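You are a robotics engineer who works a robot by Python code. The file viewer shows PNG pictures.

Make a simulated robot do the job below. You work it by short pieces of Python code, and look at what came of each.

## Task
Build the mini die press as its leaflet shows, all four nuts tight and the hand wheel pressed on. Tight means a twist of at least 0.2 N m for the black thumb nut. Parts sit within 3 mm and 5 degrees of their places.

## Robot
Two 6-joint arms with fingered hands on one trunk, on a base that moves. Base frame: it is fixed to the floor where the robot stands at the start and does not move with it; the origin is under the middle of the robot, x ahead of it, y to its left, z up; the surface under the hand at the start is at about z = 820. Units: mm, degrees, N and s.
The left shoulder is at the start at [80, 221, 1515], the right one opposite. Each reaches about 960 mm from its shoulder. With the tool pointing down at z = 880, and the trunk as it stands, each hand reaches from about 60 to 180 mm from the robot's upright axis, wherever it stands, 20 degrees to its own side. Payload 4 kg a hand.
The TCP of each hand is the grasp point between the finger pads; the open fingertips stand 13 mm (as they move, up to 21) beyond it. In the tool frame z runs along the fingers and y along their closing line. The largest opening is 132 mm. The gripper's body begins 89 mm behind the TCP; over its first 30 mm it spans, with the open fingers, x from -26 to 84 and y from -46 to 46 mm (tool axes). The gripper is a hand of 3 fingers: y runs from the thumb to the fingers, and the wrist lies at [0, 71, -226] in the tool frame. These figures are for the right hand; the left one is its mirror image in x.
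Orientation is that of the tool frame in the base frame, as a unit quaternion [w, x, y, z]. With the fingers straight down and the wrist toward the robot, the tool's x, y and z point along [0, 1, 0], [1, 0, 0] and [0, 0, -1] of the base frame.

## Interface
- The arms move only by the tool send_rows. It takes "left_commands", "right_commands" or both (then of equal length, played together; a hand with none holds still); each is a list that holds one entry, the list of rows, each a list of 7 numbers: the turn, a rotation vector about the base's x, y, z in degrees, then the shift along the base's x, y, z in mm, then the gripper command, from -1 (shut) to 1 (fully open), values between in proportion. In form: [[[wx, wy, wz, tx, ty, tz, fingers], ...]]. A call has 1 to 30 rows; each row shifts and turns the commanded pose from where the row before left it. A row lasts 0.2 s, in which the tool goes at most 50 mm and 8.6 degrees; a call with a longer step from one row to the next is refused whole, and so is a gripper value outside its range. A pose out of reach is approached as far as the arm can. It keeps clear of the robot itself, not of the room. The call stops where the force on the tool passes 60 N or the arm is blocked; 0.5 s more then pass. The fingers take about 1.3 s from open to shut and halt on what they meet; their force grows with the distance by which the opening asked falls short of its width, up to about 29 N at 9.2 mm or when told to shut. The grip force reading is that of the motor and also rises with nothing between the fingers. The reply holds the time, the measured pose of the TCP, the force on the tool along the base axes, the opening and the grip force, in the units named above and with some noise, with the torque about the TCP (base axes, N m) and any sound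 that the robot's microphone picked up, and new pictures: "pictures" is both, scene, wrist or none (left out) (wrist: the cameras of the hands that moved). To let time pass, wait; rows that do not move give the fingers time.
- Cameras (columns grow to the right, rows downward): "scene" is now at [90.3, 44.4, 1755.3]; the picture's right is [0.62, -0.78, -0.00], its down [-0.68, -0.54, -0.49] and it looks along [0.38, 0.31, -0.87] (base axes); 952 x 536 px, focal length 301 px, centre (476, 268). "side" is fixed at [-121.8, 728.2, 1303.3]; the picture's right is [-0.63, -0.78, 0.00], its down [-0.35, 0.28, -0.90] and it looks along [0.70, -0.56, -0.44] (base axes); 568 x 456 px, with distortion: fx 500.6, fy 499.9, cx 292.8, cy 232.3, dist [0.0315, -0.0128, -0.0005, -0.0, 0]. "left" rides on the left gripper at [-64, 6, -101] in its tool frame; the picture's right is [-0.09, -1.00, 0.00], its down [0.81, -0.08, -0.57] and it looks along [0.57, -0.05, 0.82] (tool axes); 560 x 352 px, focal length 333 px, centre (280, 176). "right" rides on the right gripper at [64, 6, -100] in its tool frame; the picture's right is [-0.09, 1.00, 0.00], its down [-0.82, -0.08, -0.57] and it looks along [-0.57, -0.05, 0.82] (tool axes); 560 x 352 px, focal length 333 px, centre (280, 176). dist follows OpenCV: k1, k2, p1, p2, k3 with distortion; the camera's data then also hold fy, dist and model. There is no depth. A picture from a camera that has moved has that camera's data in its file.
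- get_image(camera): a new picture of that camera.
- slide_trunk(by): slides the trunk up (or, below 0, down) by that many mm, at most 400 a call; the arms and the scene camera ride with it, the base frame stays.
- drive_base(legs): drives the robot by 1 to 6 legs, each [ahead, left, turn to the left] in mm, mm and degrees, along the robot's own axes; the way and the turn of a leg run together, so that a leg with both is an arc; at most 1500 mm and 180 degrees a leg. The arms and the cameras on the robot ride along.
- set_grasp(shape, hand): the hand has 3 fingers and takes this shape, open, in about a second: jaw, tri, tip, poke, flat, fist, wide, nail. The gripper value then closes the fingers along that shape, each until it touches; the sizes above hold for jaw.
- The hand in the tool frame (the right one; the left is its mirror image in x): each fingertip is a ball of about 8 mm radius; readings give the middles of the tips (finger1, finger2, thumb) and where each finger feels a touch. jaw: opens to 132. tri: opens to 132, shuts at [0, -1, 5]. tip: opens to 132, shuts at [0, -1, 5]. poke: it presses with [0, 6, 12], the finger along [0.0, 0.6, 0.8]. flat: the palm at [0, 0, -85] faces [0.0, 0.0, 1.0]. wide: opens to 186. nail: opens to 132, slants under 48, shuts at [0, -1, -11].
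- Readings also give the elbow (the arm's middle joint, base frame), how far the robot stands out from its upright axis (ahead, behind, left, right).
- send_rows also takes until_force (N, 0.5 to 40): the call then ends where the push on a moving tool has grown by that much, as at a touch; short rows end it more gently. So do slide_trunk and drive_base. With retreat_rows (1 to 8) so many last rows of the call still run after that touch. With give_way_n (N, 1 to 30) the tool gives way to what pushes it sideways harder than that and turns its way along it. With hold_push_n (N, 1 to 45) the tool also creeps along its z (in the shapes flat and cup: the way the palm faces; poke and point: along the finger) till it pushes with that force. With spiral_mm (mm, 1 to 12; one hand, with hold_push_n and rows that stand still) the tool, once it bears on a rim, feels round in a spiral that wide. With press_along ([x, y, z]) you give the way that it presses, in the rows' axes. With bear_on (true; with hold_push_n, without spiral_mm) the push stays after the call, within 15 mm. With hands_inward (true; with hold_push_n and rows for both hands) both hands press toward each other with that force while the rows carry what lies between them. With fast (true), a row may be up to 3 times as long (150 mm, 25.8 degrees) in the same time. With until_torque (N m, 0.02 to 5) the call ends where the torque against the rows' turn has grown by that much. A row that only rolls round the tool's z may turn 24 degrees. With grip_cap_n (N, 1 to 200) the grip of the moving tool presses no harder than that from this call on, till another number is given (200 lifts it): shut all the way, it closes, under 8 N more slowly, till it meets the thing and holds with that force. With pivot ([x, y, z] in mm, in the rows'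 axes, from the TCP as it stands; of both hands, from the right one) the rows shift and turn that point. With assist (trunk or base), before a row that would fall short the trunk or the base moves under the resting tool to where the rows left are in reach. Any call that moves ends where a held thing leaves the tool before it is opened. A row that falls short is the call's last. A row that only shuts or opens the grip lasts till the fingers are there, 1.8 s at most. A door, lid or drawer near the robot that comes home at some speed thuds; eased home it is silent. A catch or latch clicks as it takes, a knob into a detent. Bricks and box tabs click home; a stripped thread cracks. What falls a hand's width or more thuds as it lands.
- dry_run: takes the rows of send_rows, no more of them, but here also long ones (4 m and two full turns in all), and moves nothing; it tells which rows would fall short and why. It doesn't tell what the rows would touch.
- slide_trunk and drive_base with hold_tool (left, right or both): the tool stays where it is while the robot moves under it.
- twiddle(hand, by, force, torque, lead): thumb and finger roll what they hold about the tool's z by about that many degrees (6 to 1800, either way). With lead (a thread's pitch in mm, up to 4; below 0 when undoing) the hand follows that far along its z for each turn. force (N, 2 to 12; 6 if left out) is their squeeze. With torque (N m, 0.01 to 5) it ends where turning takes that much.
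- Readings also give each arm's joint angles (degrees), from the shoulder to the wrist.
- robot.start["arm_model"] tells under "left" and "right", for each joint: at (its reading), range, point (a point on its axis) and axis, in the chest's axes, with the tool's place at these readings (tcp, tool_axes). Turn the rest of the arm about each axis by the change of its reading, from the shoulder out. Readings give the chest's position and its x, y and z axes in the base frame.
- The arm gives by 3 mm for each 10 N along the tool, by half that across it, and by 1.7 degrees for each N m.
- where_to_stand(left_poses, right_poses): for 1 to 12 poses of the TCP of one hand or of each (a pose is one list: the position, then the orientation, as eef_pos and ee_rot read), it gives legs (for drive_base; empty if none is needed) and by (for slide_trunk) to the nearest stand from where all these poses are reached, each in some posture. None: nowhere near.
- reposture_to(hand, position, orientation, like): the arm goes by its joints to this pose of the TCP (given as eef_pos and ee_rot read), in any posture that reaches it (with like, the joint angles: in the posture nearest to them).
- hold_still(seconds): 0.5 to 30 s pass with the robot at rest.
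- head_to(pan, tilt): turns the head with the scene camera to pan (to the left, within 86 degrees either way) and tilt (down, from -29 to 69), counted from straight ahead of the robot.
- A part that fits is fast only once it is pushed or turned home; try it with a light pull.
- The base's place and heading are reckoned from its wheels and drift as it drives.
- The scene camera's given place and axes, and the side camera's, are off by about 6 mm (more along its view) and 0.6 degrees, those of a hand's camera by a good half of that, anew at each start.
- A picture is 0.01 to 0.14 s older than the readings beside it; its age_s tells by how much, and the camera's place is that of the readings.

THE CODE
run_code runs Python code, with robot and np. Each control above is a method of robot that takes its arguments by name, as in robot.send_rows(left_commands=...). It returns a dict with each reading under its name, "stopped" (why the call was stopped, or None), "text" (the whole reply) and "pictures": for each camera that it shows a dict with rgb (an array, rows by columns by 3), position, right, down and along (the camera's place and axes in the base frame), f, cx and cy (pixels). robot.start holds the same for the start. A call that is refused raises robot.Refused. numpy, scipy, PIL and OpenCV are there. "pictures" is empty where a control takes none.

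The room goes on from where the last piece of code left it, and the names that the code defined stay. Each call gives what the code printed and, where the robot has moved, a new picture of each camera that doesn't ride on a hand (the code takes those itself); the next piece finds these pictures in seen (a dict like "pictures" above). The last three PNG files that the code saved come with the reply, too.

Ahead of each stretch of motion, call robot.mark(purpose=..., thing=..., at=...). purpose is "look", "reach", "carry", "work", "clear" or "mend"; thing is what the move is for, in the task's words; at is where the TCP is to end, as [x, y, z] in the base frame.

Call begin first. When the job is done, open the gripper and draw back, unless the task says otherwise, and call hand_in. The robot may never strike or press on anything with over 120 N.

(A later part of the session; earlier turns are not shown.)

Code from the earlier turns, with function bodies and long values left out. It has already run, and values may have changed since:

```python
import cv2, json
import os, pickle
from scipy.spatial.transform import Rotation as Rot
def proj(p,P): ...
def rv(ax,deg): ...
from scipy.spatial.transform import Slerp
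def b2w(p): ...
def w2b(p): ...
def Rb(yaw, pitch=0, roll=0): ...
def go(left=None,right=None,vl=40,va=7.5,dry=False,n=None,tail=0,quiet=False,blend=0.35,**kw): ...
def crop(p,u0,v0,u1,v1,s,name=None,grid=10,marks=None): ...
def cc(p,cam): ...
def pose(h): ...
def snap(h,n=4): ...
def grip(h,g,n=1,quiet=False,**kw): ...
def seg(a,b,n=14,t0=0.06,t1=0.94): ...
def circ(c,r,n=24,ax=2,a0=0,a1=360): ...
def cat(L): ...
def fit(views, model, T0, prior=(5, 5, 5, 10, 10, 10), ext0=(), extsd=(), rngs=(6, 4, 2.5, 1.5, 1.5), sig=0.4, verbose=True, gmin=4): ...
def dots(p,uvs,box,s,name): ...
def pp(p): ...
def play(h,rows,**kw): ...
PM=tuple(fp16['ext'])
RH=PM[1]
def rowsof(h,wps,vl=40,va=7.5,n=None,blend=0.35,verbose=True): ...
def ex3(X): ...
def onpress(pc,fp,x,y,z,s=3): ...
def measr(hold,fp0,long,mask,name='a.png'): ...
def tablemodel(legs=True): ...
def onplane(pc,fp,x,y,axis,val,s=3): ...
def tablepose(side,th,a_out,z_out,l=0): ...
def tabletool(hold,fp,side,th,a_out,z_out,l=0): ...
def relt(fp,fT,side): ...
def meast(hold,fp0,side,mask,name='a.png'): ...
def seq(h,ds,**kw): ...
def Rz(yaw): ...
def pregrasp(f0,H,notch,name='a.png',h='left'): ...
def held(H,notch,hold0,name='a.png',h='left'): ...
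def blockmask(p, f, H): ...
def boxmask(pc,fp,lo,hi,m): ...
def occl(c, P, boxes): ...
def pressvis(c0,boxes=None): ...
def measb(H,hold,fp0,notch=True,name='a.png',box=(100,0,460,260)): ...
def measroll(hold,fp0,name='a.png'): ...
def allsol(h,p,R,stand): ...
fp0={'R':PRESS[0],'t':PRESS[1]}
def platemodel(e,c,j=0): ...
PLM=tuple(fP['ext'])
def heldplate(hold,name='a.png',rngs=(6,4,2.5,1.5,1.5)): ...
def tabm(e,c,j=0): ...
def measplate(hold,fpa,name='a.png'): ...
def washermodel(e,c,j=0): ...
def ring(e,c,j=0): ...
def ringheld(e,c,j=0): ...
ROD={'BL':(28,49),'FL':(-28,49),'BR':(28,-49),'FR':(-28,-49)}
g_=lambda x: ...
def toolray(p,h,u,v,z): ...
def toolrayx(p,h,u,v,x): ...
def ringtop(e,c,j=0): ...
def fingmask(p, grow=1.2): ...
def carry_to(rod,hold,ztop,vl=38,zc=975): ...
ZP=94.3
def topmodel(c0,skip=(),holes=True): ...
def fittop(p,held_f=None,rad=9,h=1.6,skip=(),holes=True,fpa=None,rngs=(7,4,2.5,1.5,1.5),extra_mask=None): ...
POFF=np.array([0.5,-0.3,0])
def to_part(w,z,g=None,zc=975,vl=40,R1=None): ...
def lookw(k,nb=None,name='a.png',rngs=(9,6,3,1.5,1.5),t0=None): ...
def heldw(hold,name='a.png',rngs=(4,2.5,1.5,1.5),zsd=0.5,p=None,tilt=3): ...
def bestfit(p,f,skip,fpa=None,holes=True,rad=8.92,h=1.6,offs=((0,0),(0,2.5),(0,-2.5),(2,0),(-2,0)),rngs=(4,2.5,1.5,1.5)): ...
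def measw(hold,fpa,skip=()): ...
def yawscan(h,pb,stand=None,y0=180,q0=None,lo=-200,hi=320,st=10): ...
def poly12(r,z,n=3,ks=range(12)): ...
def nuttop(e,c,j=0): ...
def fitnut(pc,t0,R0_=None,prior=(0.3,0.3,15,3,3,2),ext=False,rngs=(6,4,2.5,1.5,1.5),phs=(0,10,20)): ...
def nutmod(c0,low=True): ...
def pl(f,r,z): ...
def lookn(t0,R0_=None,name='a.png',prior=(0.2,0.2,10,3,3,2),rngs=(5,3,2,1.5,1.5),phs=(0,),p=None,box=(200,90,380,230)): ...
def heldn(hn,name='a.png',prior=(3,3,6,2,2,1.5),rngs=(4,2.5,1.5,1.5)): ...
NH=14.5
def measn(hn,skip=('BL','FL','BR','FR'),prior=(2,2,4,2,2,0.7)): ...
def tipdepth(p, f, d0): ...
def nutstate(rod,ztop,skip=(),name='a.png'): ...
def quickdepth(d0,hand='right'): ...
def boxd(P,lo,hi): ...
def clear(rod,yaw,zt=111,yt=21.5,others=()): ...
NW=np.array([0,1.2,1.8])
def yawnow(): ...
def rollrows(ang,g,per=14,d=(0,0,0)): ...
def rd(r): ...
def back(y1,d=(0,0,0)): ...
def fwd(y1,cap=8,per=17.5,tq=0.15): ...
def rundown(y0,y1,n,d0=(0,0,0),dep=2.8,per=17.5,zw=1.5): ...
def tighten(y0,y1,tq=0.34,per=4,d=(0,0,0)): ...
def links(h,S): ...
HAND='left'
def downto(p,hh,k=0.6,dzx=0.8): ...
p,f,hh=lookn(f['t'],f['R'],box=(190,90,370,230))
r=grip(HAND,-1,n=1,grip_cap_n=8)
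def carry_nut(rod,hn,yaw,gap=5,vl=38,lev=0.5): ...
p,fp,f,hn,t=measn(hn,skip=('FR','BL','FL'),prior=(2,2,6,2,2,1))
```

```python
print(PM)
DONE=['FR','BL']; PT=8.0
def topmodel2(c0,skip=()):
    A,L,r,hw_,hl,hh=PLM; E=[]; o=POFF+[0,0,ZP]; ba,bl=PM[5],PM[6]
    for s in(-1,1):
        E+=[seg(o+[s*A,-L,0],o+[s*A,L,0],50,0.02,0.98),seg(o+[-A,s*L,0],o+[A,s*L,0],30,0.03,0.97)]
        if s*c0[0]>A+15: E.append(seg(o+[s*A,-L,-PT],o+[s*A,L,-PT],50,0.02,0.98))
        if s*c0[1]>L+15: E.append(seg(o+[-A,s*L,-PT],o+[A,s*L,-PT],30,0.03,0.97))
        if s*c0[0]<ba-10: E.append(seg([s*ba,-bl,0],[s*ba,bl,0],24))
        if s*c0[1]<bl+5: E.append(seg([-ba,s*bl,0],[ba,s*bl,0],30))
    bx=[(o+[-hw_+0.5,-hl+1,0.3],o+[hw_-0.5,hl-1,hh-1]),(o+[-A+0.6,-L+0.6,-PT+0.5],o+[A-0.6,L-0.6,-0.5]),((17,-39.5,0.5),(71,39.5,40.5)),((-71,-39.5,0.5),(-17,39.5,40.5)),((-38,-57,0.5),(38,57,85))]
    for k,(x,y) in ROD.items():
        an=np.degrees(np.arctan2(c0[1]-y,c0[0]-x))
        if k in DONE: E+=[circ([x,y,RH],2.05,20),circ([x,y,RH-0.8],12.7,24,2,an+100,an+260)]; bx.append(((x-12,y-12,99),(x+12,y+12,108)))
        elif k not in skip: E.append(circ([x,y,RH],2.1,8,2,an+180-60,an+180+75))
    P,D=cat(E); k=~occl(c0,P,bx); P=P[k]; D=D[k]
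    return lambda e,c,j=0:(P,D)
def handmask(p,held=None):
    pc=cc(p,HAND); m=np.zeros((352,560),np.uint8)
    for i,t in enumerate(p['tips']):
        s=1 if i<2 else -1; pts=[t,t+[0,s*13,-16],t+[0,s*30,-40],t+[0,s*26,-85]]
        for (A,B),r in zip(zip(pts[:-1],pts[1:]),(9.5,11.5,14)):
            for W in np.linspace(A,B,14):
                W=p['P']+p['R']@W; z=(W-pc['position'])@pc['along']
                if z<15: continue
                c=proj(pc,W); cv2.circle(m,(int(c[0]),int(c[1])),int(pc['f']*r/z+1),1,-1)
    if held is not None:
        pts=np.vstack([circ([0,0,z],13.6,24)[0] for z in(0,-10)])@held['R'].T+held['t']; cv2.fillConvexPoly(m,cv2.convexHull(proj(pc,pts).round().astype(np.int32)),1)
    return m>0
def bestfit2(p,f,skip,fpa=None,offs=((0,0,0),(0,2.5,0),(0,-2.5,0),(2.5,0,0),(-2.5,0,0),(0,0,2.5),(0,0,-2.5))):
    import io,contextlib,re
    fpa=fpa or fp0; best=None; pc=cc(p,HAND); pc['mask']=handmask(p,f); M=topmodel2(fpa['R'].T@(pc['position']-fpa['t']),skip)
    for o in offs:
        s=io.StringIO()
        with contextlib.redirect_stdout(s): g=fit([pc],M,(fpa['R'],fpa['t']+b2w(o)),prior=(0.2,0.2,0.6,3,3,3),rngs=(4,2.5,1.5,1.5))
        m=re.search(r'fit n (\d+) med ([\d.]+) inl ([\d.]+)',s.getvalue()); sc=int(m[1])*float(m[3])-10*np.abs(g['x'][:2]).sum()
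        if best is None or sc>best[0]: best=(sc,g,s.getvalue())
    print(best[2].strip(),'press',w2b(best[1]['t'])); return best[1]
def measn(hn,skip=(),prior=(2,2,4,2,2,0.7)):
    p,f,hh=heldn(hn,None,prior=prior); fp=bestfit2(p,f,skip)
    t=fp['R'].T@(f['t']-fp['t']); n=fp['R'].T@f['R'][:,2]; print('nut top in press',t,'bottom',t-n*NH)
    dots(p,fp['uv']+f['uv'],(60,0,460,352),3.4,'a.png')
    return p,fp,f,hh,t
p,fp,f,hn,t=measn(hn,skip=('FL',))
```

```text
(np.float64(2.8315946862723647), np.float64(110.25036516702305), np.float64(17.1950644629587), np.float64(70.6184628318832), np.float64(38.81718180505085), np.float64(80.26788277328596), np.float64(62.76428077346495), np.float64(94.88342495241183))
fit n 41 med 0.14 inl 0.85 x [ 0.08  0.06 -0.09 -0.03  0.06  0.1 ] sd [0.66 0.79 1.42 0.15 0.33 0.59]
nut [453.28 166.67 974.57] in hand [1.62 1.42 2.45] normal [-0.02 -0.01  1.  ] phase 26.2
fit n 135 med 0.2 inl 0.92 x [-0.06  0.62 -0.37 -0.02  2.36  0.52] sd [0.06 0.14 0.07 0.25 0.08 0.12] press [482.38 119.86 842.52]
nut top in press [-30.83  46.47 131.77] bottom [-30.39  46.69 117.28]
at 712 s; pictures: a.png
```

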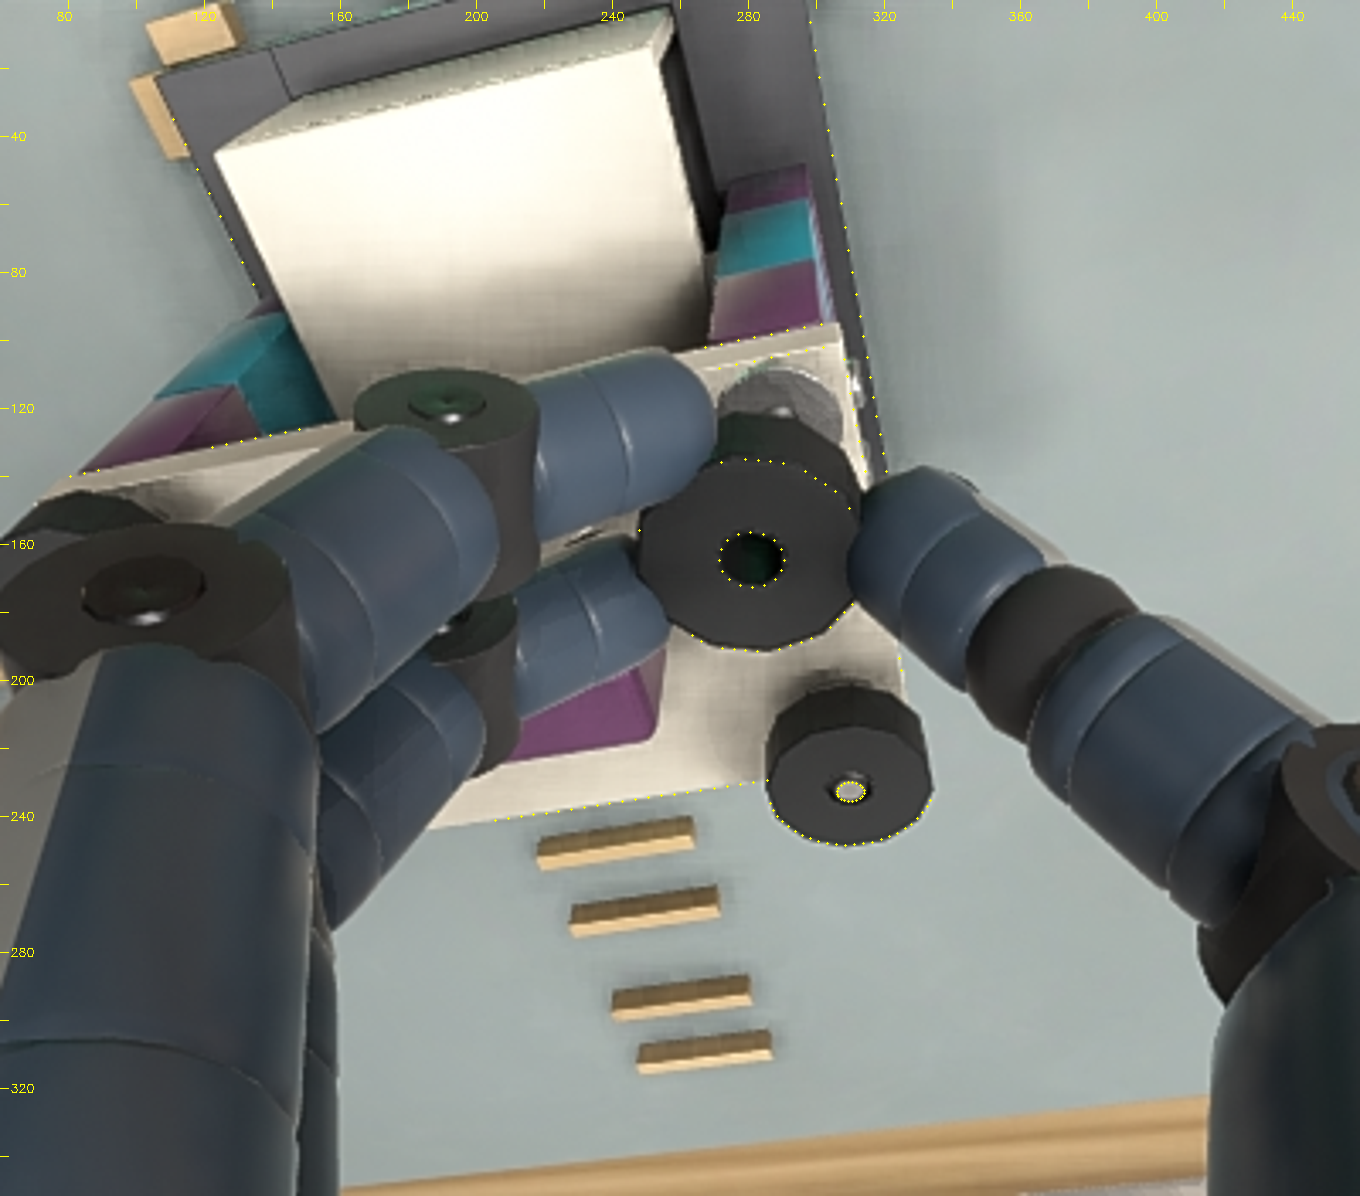

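```python
seq(HAND,[[0.8,0.7,-1.4],[0.8,0.7,-1.4],[0,0,-1.2]],until_force=2.5)
p,fp,f,hn,t=measn(hn,skip=('FL',))
```

```text
left b [454.8  171.85 973.64] yaw -108.2 z [-0.006, -0.014, -1.0] F [0.63 0.02 0.2 ] T [0.02 0.03 0.02] w 15.4 g 7.8 q [-15, -4, 114, -41, -104, -105]
  | left_touch: [[-8.0, 8.6, 4.1], [7.4, 11.7, 4.7], [1.0, -11.5, 4.5]]
  | left joints allow a turn about the tool's z of: [70.0, -10.0]
fit n 41 med 0.17 inl 0.85 x [ 0.08  0.03  0.08 -0.01  0.07  0.09] sd [0.66 0.81 1.43 0.15 0.34 0.59]
nut [455.81 169.99 971.3 ] in hand [1.55 1.41 2.35] normal [-0.02 -0.01  1.  ] phase 26.2
fit n 138 med 0.21 inl 0.91 x [-0.09  0.75 -0.43  0.18  2.8   1.22] sd [0.06 0.13 0.07 0.23 0.08 0.11] press [482.58 120.3  843.22]
nut top in press [-28.82  49.28 127.8 ] bottom [-28.35  49.52 113.31]
at 713 s; pictures: scene, side, a.png
```

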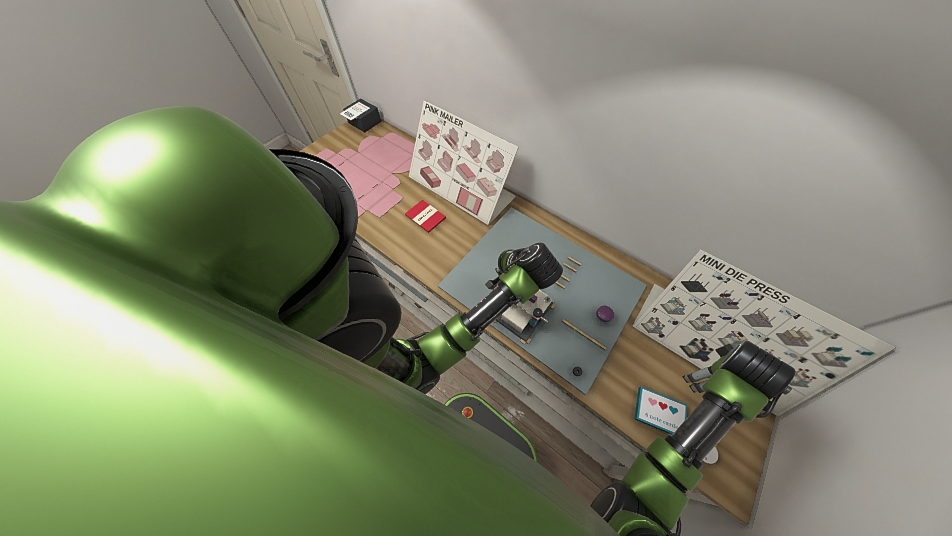

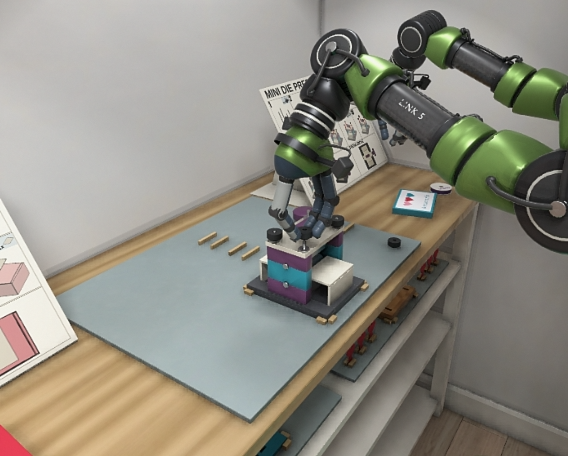

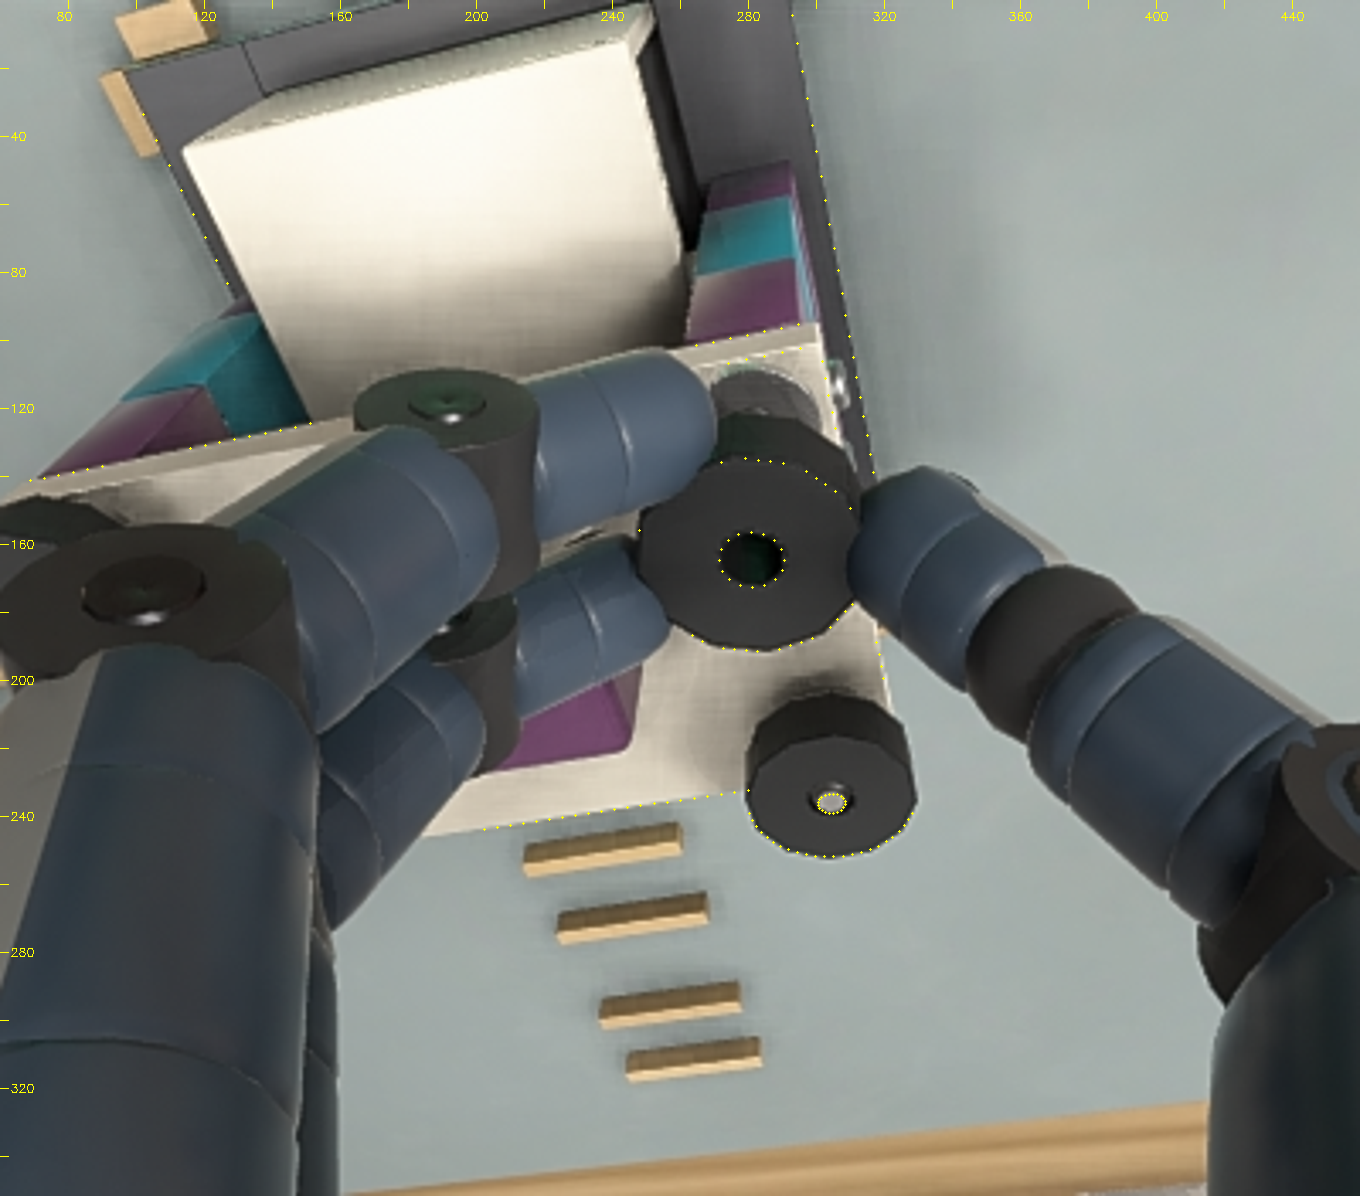

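```python
seq(HAND,[[0.35,-0.25,-0.9],[0.2,-0.15,-0.9]]+[[0,0,-1.0]]*15,until_force=2.5)
p,fp,f,hn,t=measn(hn,skip=('FL',)); print(tipdepth(p,f,3.5))
```

```text
STOPPED: stopped in row 16 (left hand): the force on the tool changed by as much as was asked; the commanded pose now lies on the row's line, as far along as the tool got
left b [455.79 170.46 958.66] yaw -108.2 z [-0.006, -0.016, -1.0] F [-1.33 -1.7  -0.7 ] T [-0.02 -0.    0.  ] w 15.3 g 8.2 q [-15, -4, 112, -40, -102, -104]
  | left_touch: [[-8.3, 9.8, 5.2], [6.8, 13.0, 6.5], [1.3, -11.0, 3.8]]
  | left joints allow a turn about the tool's z of: [70.0, -20.0]
  | stopped in row 16 (left hand): the force on the tool changed by as much as was asked; the commanded pose now lies on the row's line, as far along as the tool got
fit n 44 med 0.29 inl 0.91 x [-0.76  0.55 -1.06 -0.26  0.07 -0.29] sd [0.78 0.84 1.49 0.16 0.37 0.66]
nut [456.61 168.43 956.03] in hand [1.42 1.63 2.65] normal [-0.02  0.    1.  ] phase 25.2
fit n 124 med 0.19 inl 0.95 x [-0.08  0.62 -0.35 -1.98 -0.72  1.16] sd [0.06 0.1  0.07 0.17 0.08 0.08] press [482.92 119.28 843.16]
nut top in press [-27.83  48.83 112.65] bottom [-27.31  48.81  98.16]
(np.float64(37.65467109083921), np.float64(3.800000000000003))
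at 716 s; pictures: scene, side, a.png
```

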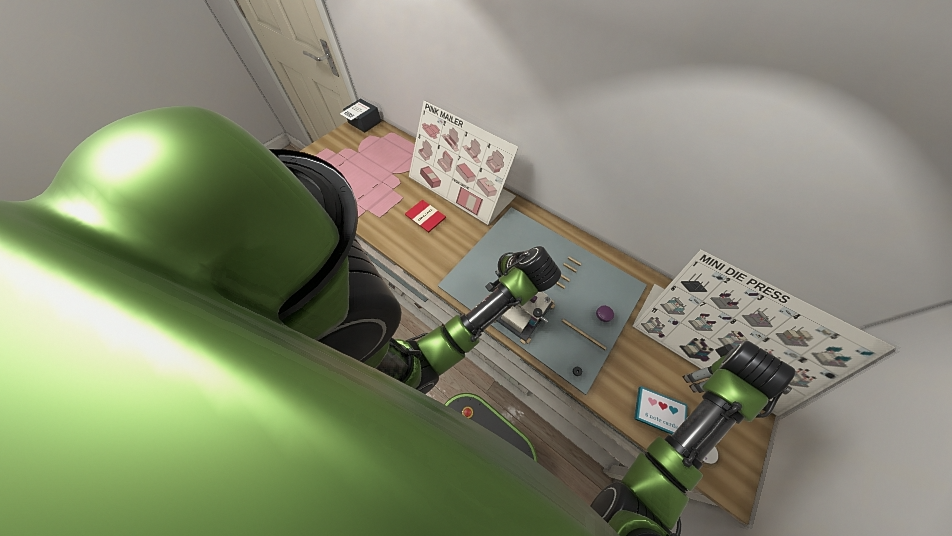

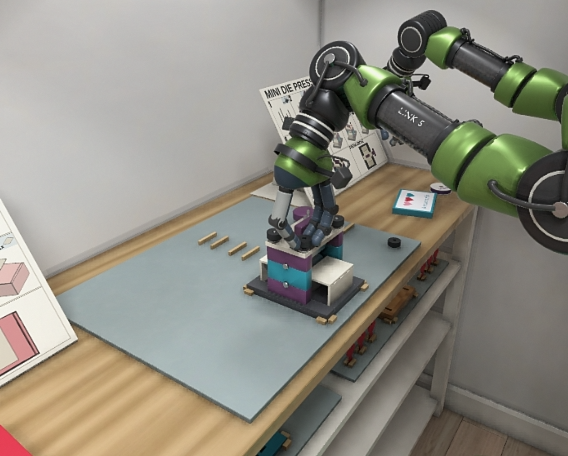

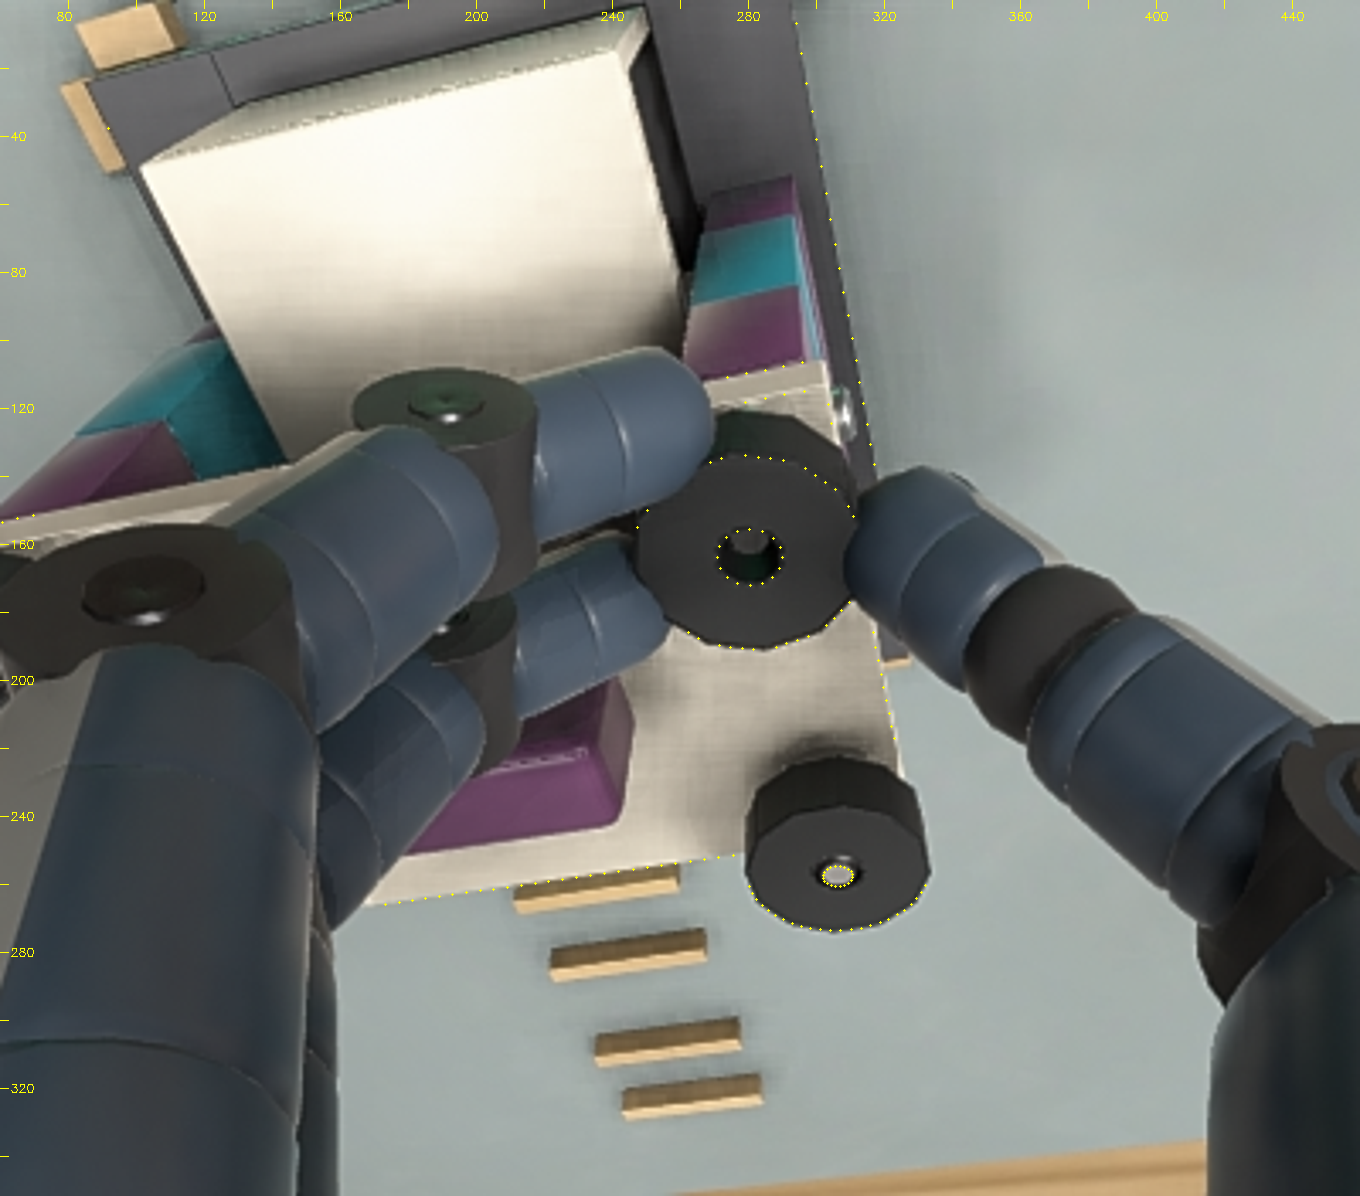

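```python
robot.mark(purpose='work',thing='third thumb nut',at=[float(x) for x in f['t']-[0,0,3]])
def firststroke(p,f,y1):
    e=w2b(f['t']-p['P'])*[1,1,0]; ang=yawnow()-y1; e2=rv([0,0,1],-ang)@e
    r=play(HAND,rollrows(ang,-1,8.0,e-e2+[0,0,-0.7]),until_torque=0.15); rd(r); return e2
e2=firststroke(p,f,188); print(e2)
dep=rundown(261,187,8,e2*0.9+[0,0,-0.5],dep=3.6,per=19)
p=snap(HAND); crop(p,180,80,380,220,7,'a.png');
```

```text
t 718.5 yaw 188.0 b [457.85 170.51 959.56] F [-5.56 -1.19  0.7 ] Tz 0.04 w 13.5 g 8.3  
[-1.46 -1.64  0.  ]
   nut in hand [-2.07  0.47  0.84] phase 22.6 tip depth [53.46  3.75]
t 723.5 yaw 186.8 b [456.69 167.58 958.69] F [-0.2  -3.17 -0.7 ] Tz 0.03 w 18.5 g 8.9  
   nut in hand [-1.29 -0.22  0.65] phase 15.7 tip depth [46.3  3.6]
t 728.2 yaw 187.0 b [456.59 169.39 958.12] F [-1.64 -2.75 -0.5 ] Tz 0.01 w 16.0 g 8.1  
   nut in hand [-1.48  0.25  1.3 ] phase 3.0 tip depth [54.74  3.45]
t 732.4 yaw 187.1 b [457.2  167.73 957.19] F [ 0.67 -0.2   0.1 ] Tz 0.05 w 17.0 g 5.8  
   nut in hand [-0.57  1.04  0.98] phase 23.3 tip depth [51.54  3.1 ]
t 736.7 yaw 187.1 b [455.68 169.26 957.21] F [ 1.76 -0.41 -0.2 ] Tz 0.06 w 14.5 g 7.8  
   nut in hand [-1.34  0.37  0.87] phase 12.6 tip depth [48.49  2.85]
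t 741.1 yaw 187.1 b [455.69 169.5  956.8 ] F [1.09 1.24 0.  ] Tz 0.02 w 17.6 g 8.0  
   nut in hand [-0.72  0.79  1.18] phase 30.0 tip depth [63.22  2.65]
t 745.3 yaw 187.2 b [456.09 169.28 956.96] F [ 1.66 -2.88  0.5 ] Tz 0.03 w 15.7 g 7.8  
   nut in hand [ 0.22 -0.38  1.14] phase 24.1 tip depth [72.46  2.55]
t 750.2 yaw 187.2 b [454.71 169.08 956.95] F [-1.23  1.5  -0.2 ] Tz 0.02 w 17.7 g 8.2  
   nut in hand [0.33 0.2  0.96] phase 11.2 tip depth [84.16  2.4 ]
t 754.5 yaw 187.1 b [455.34 170.54 957.86] F [ 2.79  0.64 -1.3 ] Tz 0.01 w 16.7 g 7.7
at 755 s; pictures: scene, side, a.png
```

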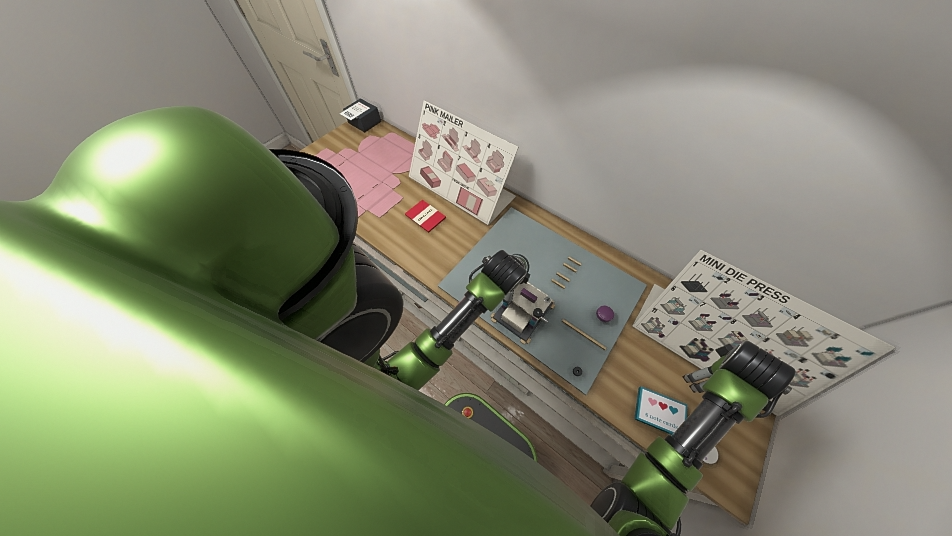

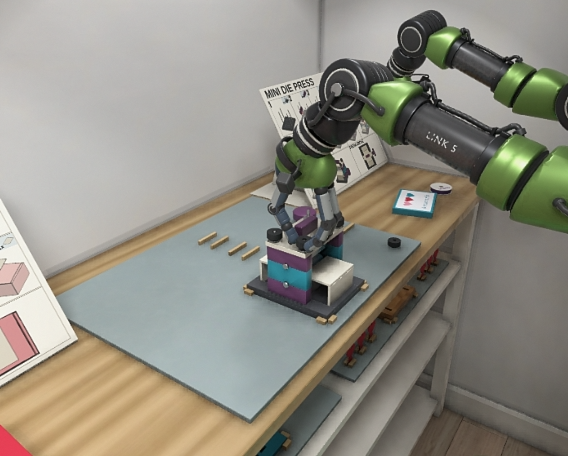

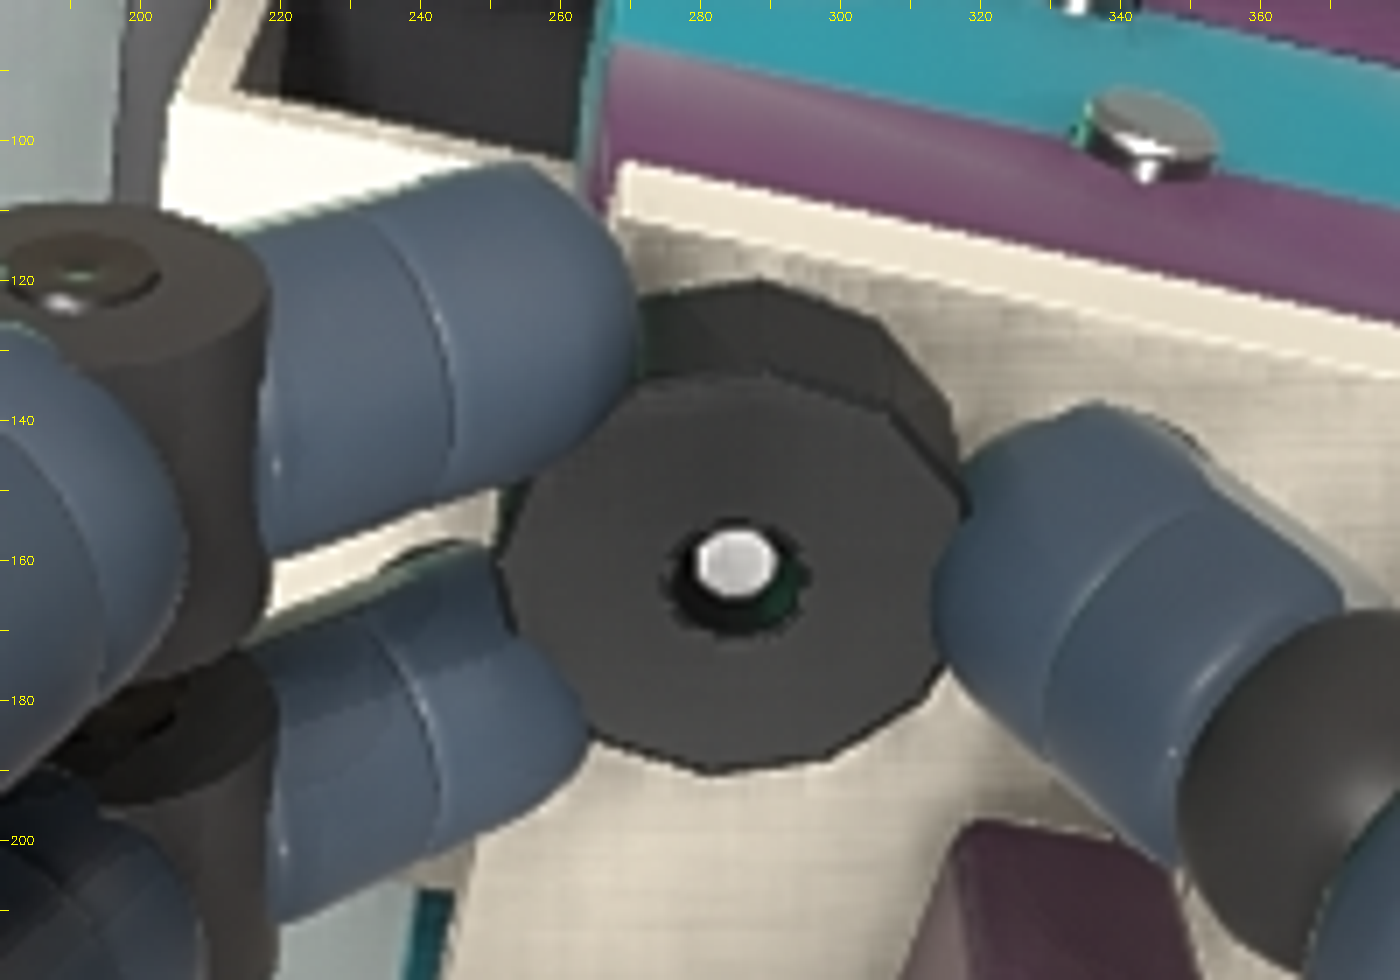

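```python
dep=rundown(261,186,17,(0,0,0),dep=2.2,per=19)
p=snap(HAND); crop(p,180,80,380,220,7,'a.png');
```

```text
nut in hand [ 0.58 -0.28  2.8 ] phase 6.1 tip depth [88.85  2.2 ]
t 758.7 yaw 185.9 b [455.12 169.84 957.57] F [-1.75  1.87  0.1 ] Tz 0.03 w 17.0 g 8.3  
   nut in hand [-0.72  0.33  2.21] phase 28.6 tip depth [93.33  2.05]
t 762.9 yaw 185.9 b [455.97 168.64 958.26] F [ 0.1 -1.8  0. ] Tz 0.01 w 18.1 g 5.6  
   nut in hand [0.85 0.3  2.96] phase 29.2 tip depth [104.12   1.85]
t 767.4 yaw 185.8 b [454.47 169.46 957.85] F [-1.71  3.42 -0.1 ] Tz 0.01 w 18.9 g 8.0  
   nut in hand [0.65 0.06 1.17] phase 29.9 tip depth [94.21  1.8 ]
t 771.6 yaw 186.2 b [454.86 168.24 956.83] F [0.78 4.46 0.5 ] Tz 0.03 w 19.7 g 7.9  
   nut in hand [ 0.17 -0.58  1.63] phase 17.6 tip depth [117.06   1.65]
t 775.8 yaw 186.1 b [454.39 169.54 955.41] F [1.18 1.53 0.1 ] Tz 0.03 w 18.0 g 7.9  
   nut in hand [ 0.82 -0.17  0.72] phase 15.1 tip depth [111.11   1.45]
t 780.2 yaw 185.8 b [456.36 169.22 956.29] F [-2.32  5.26  0.3 ] Tz 0.03 w 20.0 g 7.9  
   nut in hand [ 0.92 -0.31  1.39] phase 12.6 tip depth [109.96   1.2 ]
t 784.6 yaw 186.2 b [454.47 168.21 955.75] F [-0.95  2.46  0.8 ] Tz 0.02 w 18.8 g 6.4  
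   nut in hand [ 0.07 -0.4   0.73] phase 12.0 tip depth [115.03   1.  ]
t 789.4 yaw 185.8 b [454.27 169.24 954.88] F [-0.67  0.92  0.1 ] Tz 0.01 w 17.5 g 5.9  
   nut in hand [-0.4  -0.4   1.12] phase 2.2 tip depth [111.69   0.8 ]
t 793.5 yaw 186.1 b [455.71 168.05 956.01] F [ 2.4 -0.7  0. ] Tz 0.05 w 15.9 g 8.0  
   nut in hand [-1.12  0.02  2.22] phase 18.9 tip depth [119.53   0.6 ]
t 798.1 yaw 185.9 b [455.64 168.28 956.55] F [ 0.74 -1.05  0.1 ] Tz 0.03 w 16.8 g 7.7  
   nut in hand [-0.25  0.73  2.56] phase 7.1 tip depth [117.15   0.4 ]
t 803.1 yaw 185.6 b [456.07 168.48 956.11] F [ 1.73 -0.51 -0.4 ] Tz 0.05 w 16.7 g 7.4  
   nut in hand [1.79 0.28 3.34] phase 26.3 tip depth [121.01   0.25]
t 808.0 yaw 185.8 b [453.48 170.69 955.15] F [3.63 2.79 0.7 ] Tz 0.06 w 15.8 g 8.1  
   nut in hand [0.9  0.82 2.5 ] phase 12.9 tip depth [116.65   0.05]
t 813.2 yaw 186.1 b [456.43 170.3  954.38] F [2.77 1.27 0.4 ] Tz 0.03 w 17.4 g 8.1  
   nut in hand [0.12 1.2  2.84] phase 4.0 tip depth [117.54  -0.2 ]
t 818.2 yaw 185.8 b [454.89 169.37 955.04] F [ 2.06 -0.08 -0.8 ] Tz 0.02 w 19.0 g 7.9  
   nut in hand [0.69 0.25 1.17] phase 23.6 tip depth [114.88  -0.45]
t 823.0 yaw 187.8 b [454.64 167.91 953.85] F [ 0.53 -0.68  1.1 ] Tz 0.10 w 18.5 g 8.1 stopped in row 7 (left hand): the torque grew by the amount asked; the
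at 823 s; pictures: scene, side, a.png
```

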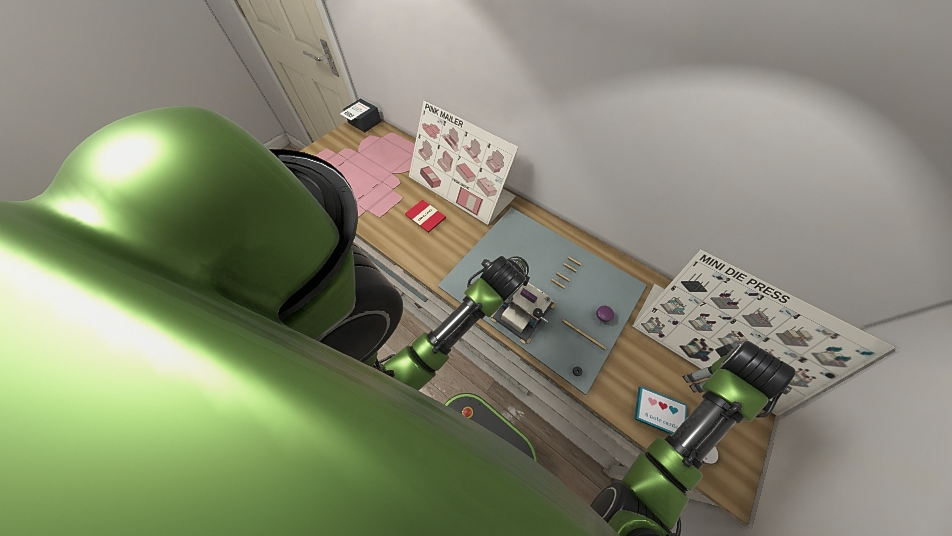

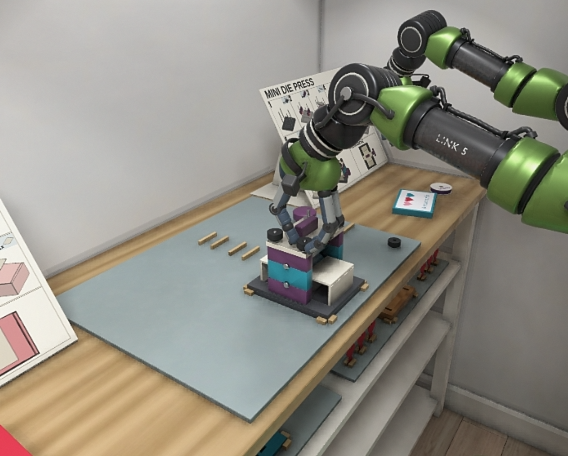

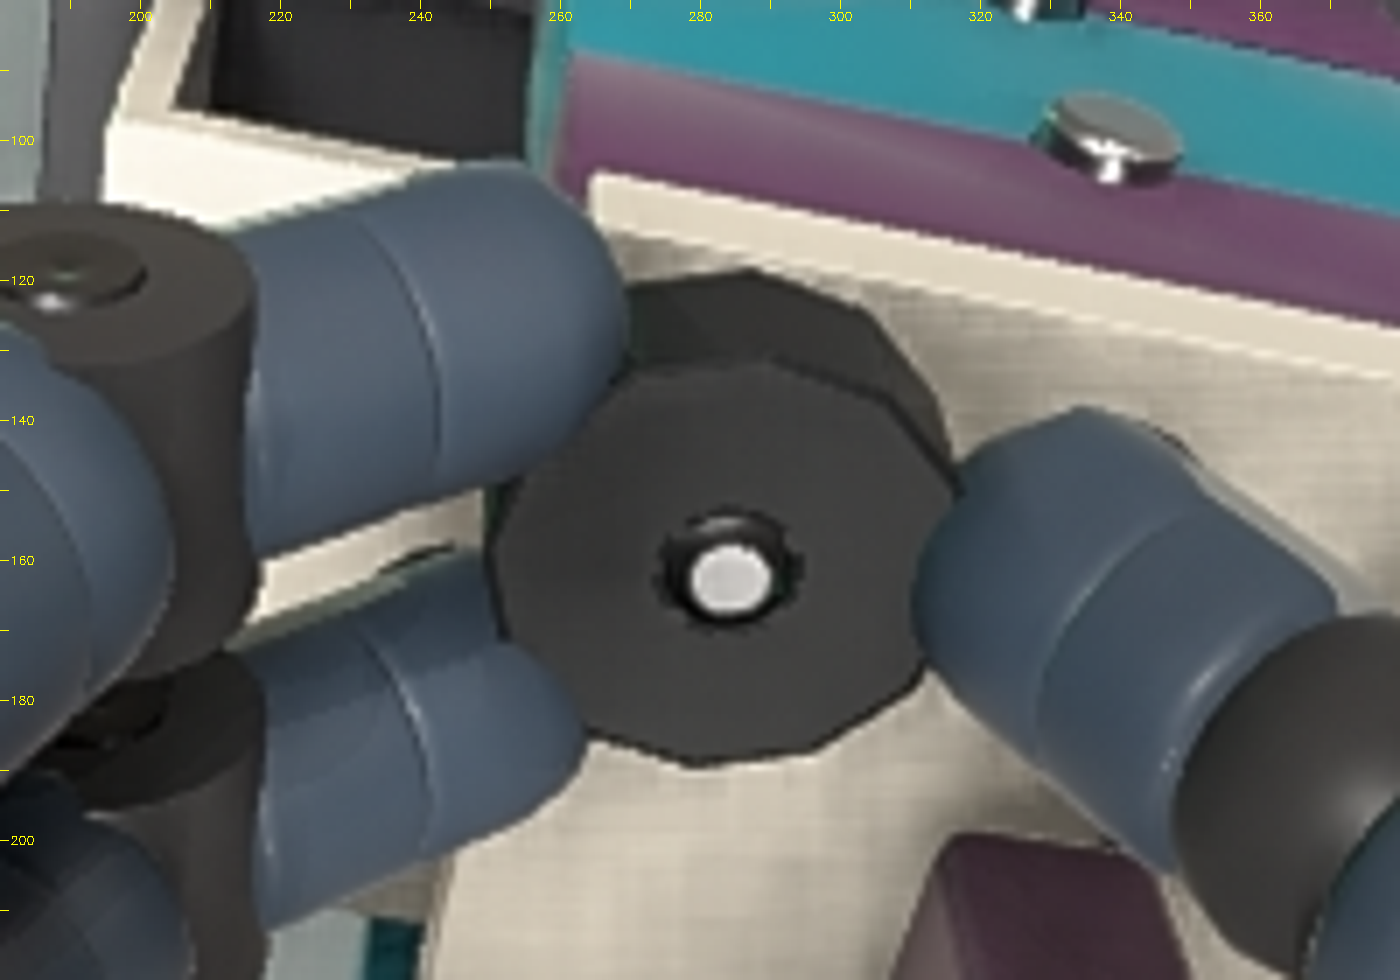

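```python
def tighten(y0,y1,tq=0.34,per=4,d=(0,0,0),cap=24):
    r=back(y0,d); quickdepth(0)
    r=play(HAND,[[0,0,0,0,0,0,-1]]*2,grip_cap_n=cap); rd(r)
    r=play(HAND,rollrows(yawnow()-y1,-1,per),until_torque=tq); rd(r); print(r[HAND+'_torque'],r.get(HAND+'_touch'))
    p,f,hh=quickdepth(0); return p
p=tighten(260,186,tq=0.33); crop(p,180,80,380,220,7,'a.png');
```

```text
nut in hand [-0.66  1.18  1.92] phase 5.6 tip depth [113.04  -0.55]
t 826.9 yaw 260.2 b [455.83 167.24 954.12] F [-0.35 -0.84  0.  ] Tz -0.03 w 20.4 g 24.0  
t 832.7 yaw 201.8 b [456.94 168.12 954.21] F [-0.93 -3.17 -0.7 ] Tz 0.26 w 19.1 g 23.9 stopped in row 16 (left hand): the torque grew by the amount asked; th 
[-0.08, 0.06, 0.26] [[-8.4, 11.7, 5.1], [8.5, 7.9, 3.9], [0.2, -12.2, 1.9]]
   nut in hand [-1.99  1.03  1.51] phase 4.2 tip depth [110.32  -0.45]
at 833 s; pictures: scene, side, a.png
```

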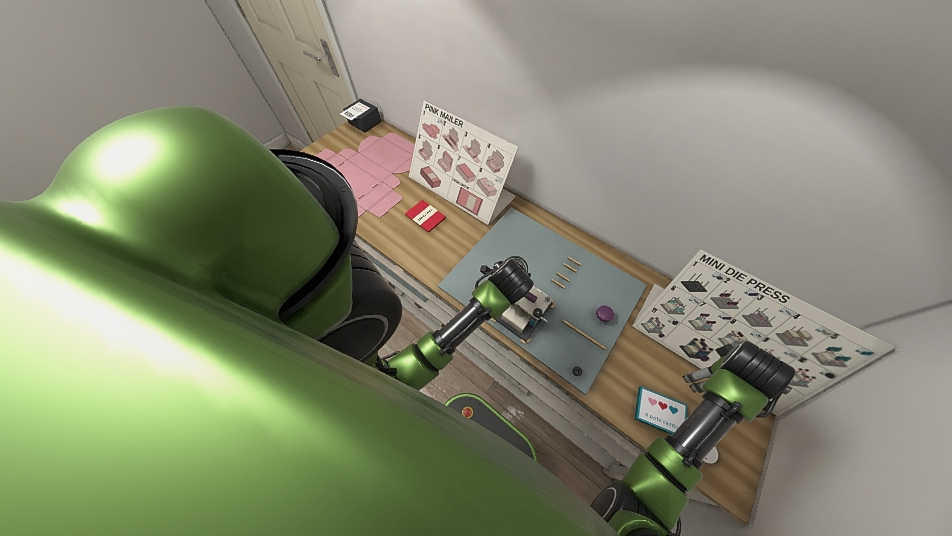

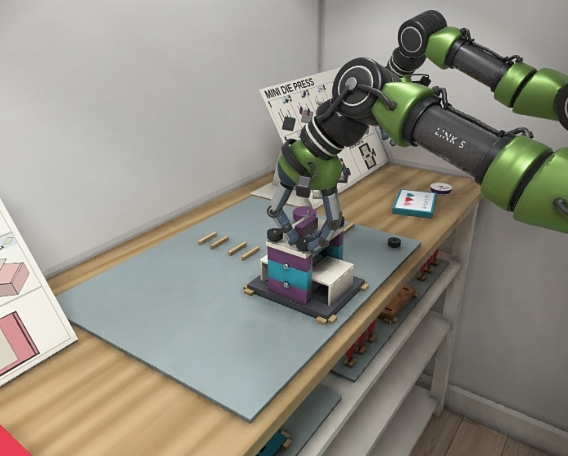

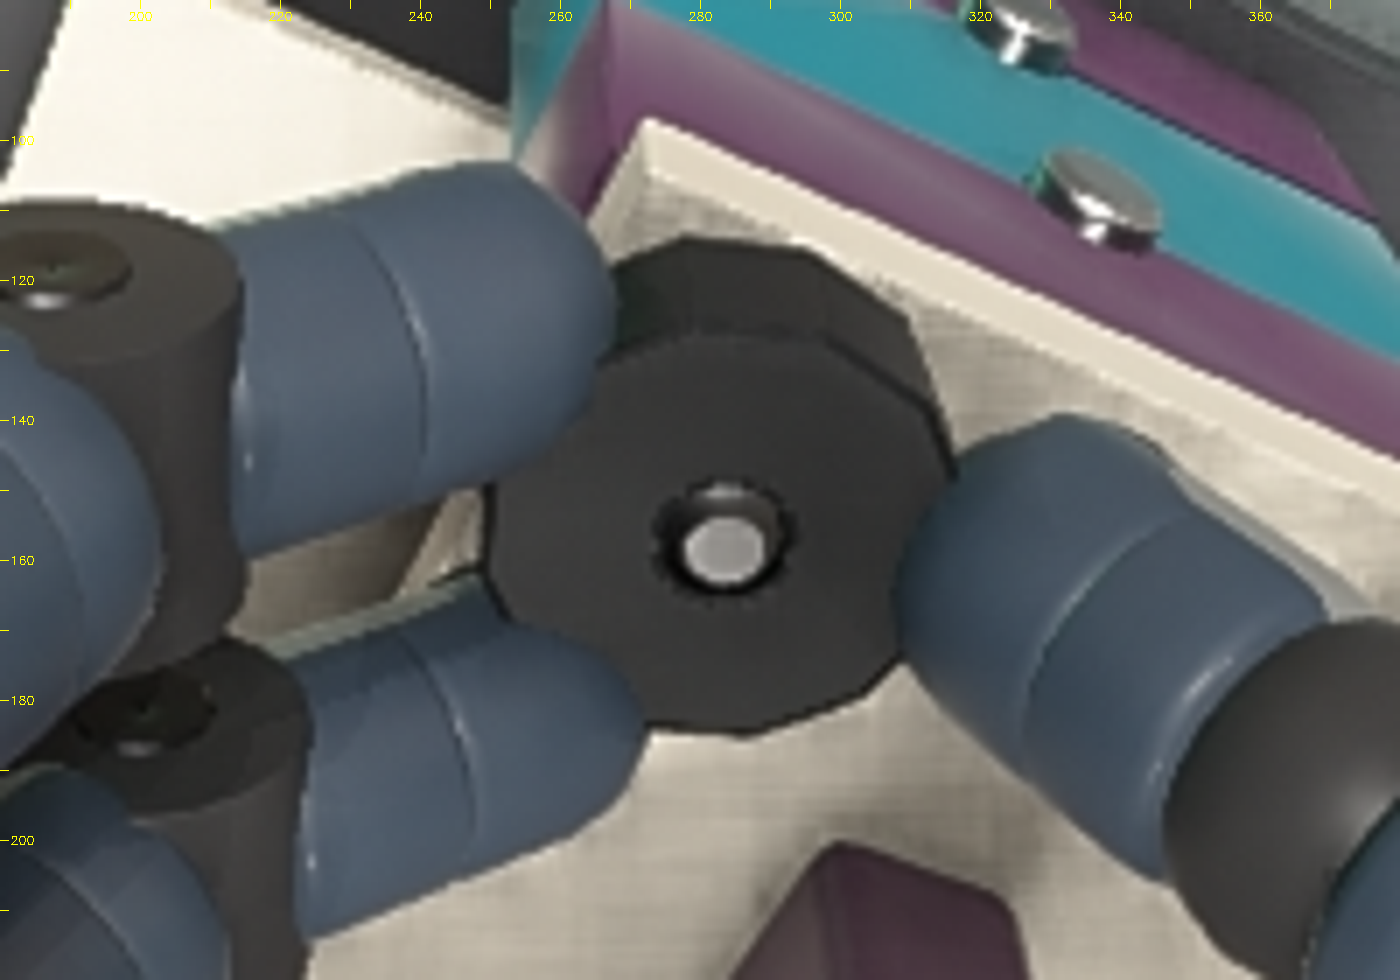

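```python
r=play(HAND,rollrows(yawnow()-187,-1,2.5),until_torque=0.11); rd(r); print(r[HAND+'_torque'])
p,f1,hh=quickdepth(0)
```

```text
t 834.2 yaw 194.8 b [456.47 166.75 954.5 ] F [-1.32 -2.01  0.6 ] Tz 0.29 w 19.2 g 23.6 stopped in row 4 (left hand): the torque grew by the amount asked; the 
[-0.1, 0.03, 0.29]
   nut in hand [-2.    1.    1.77] phase 29.6 tip depth [105.67  -0.45]
at 834 s; pictures: scene, side
```

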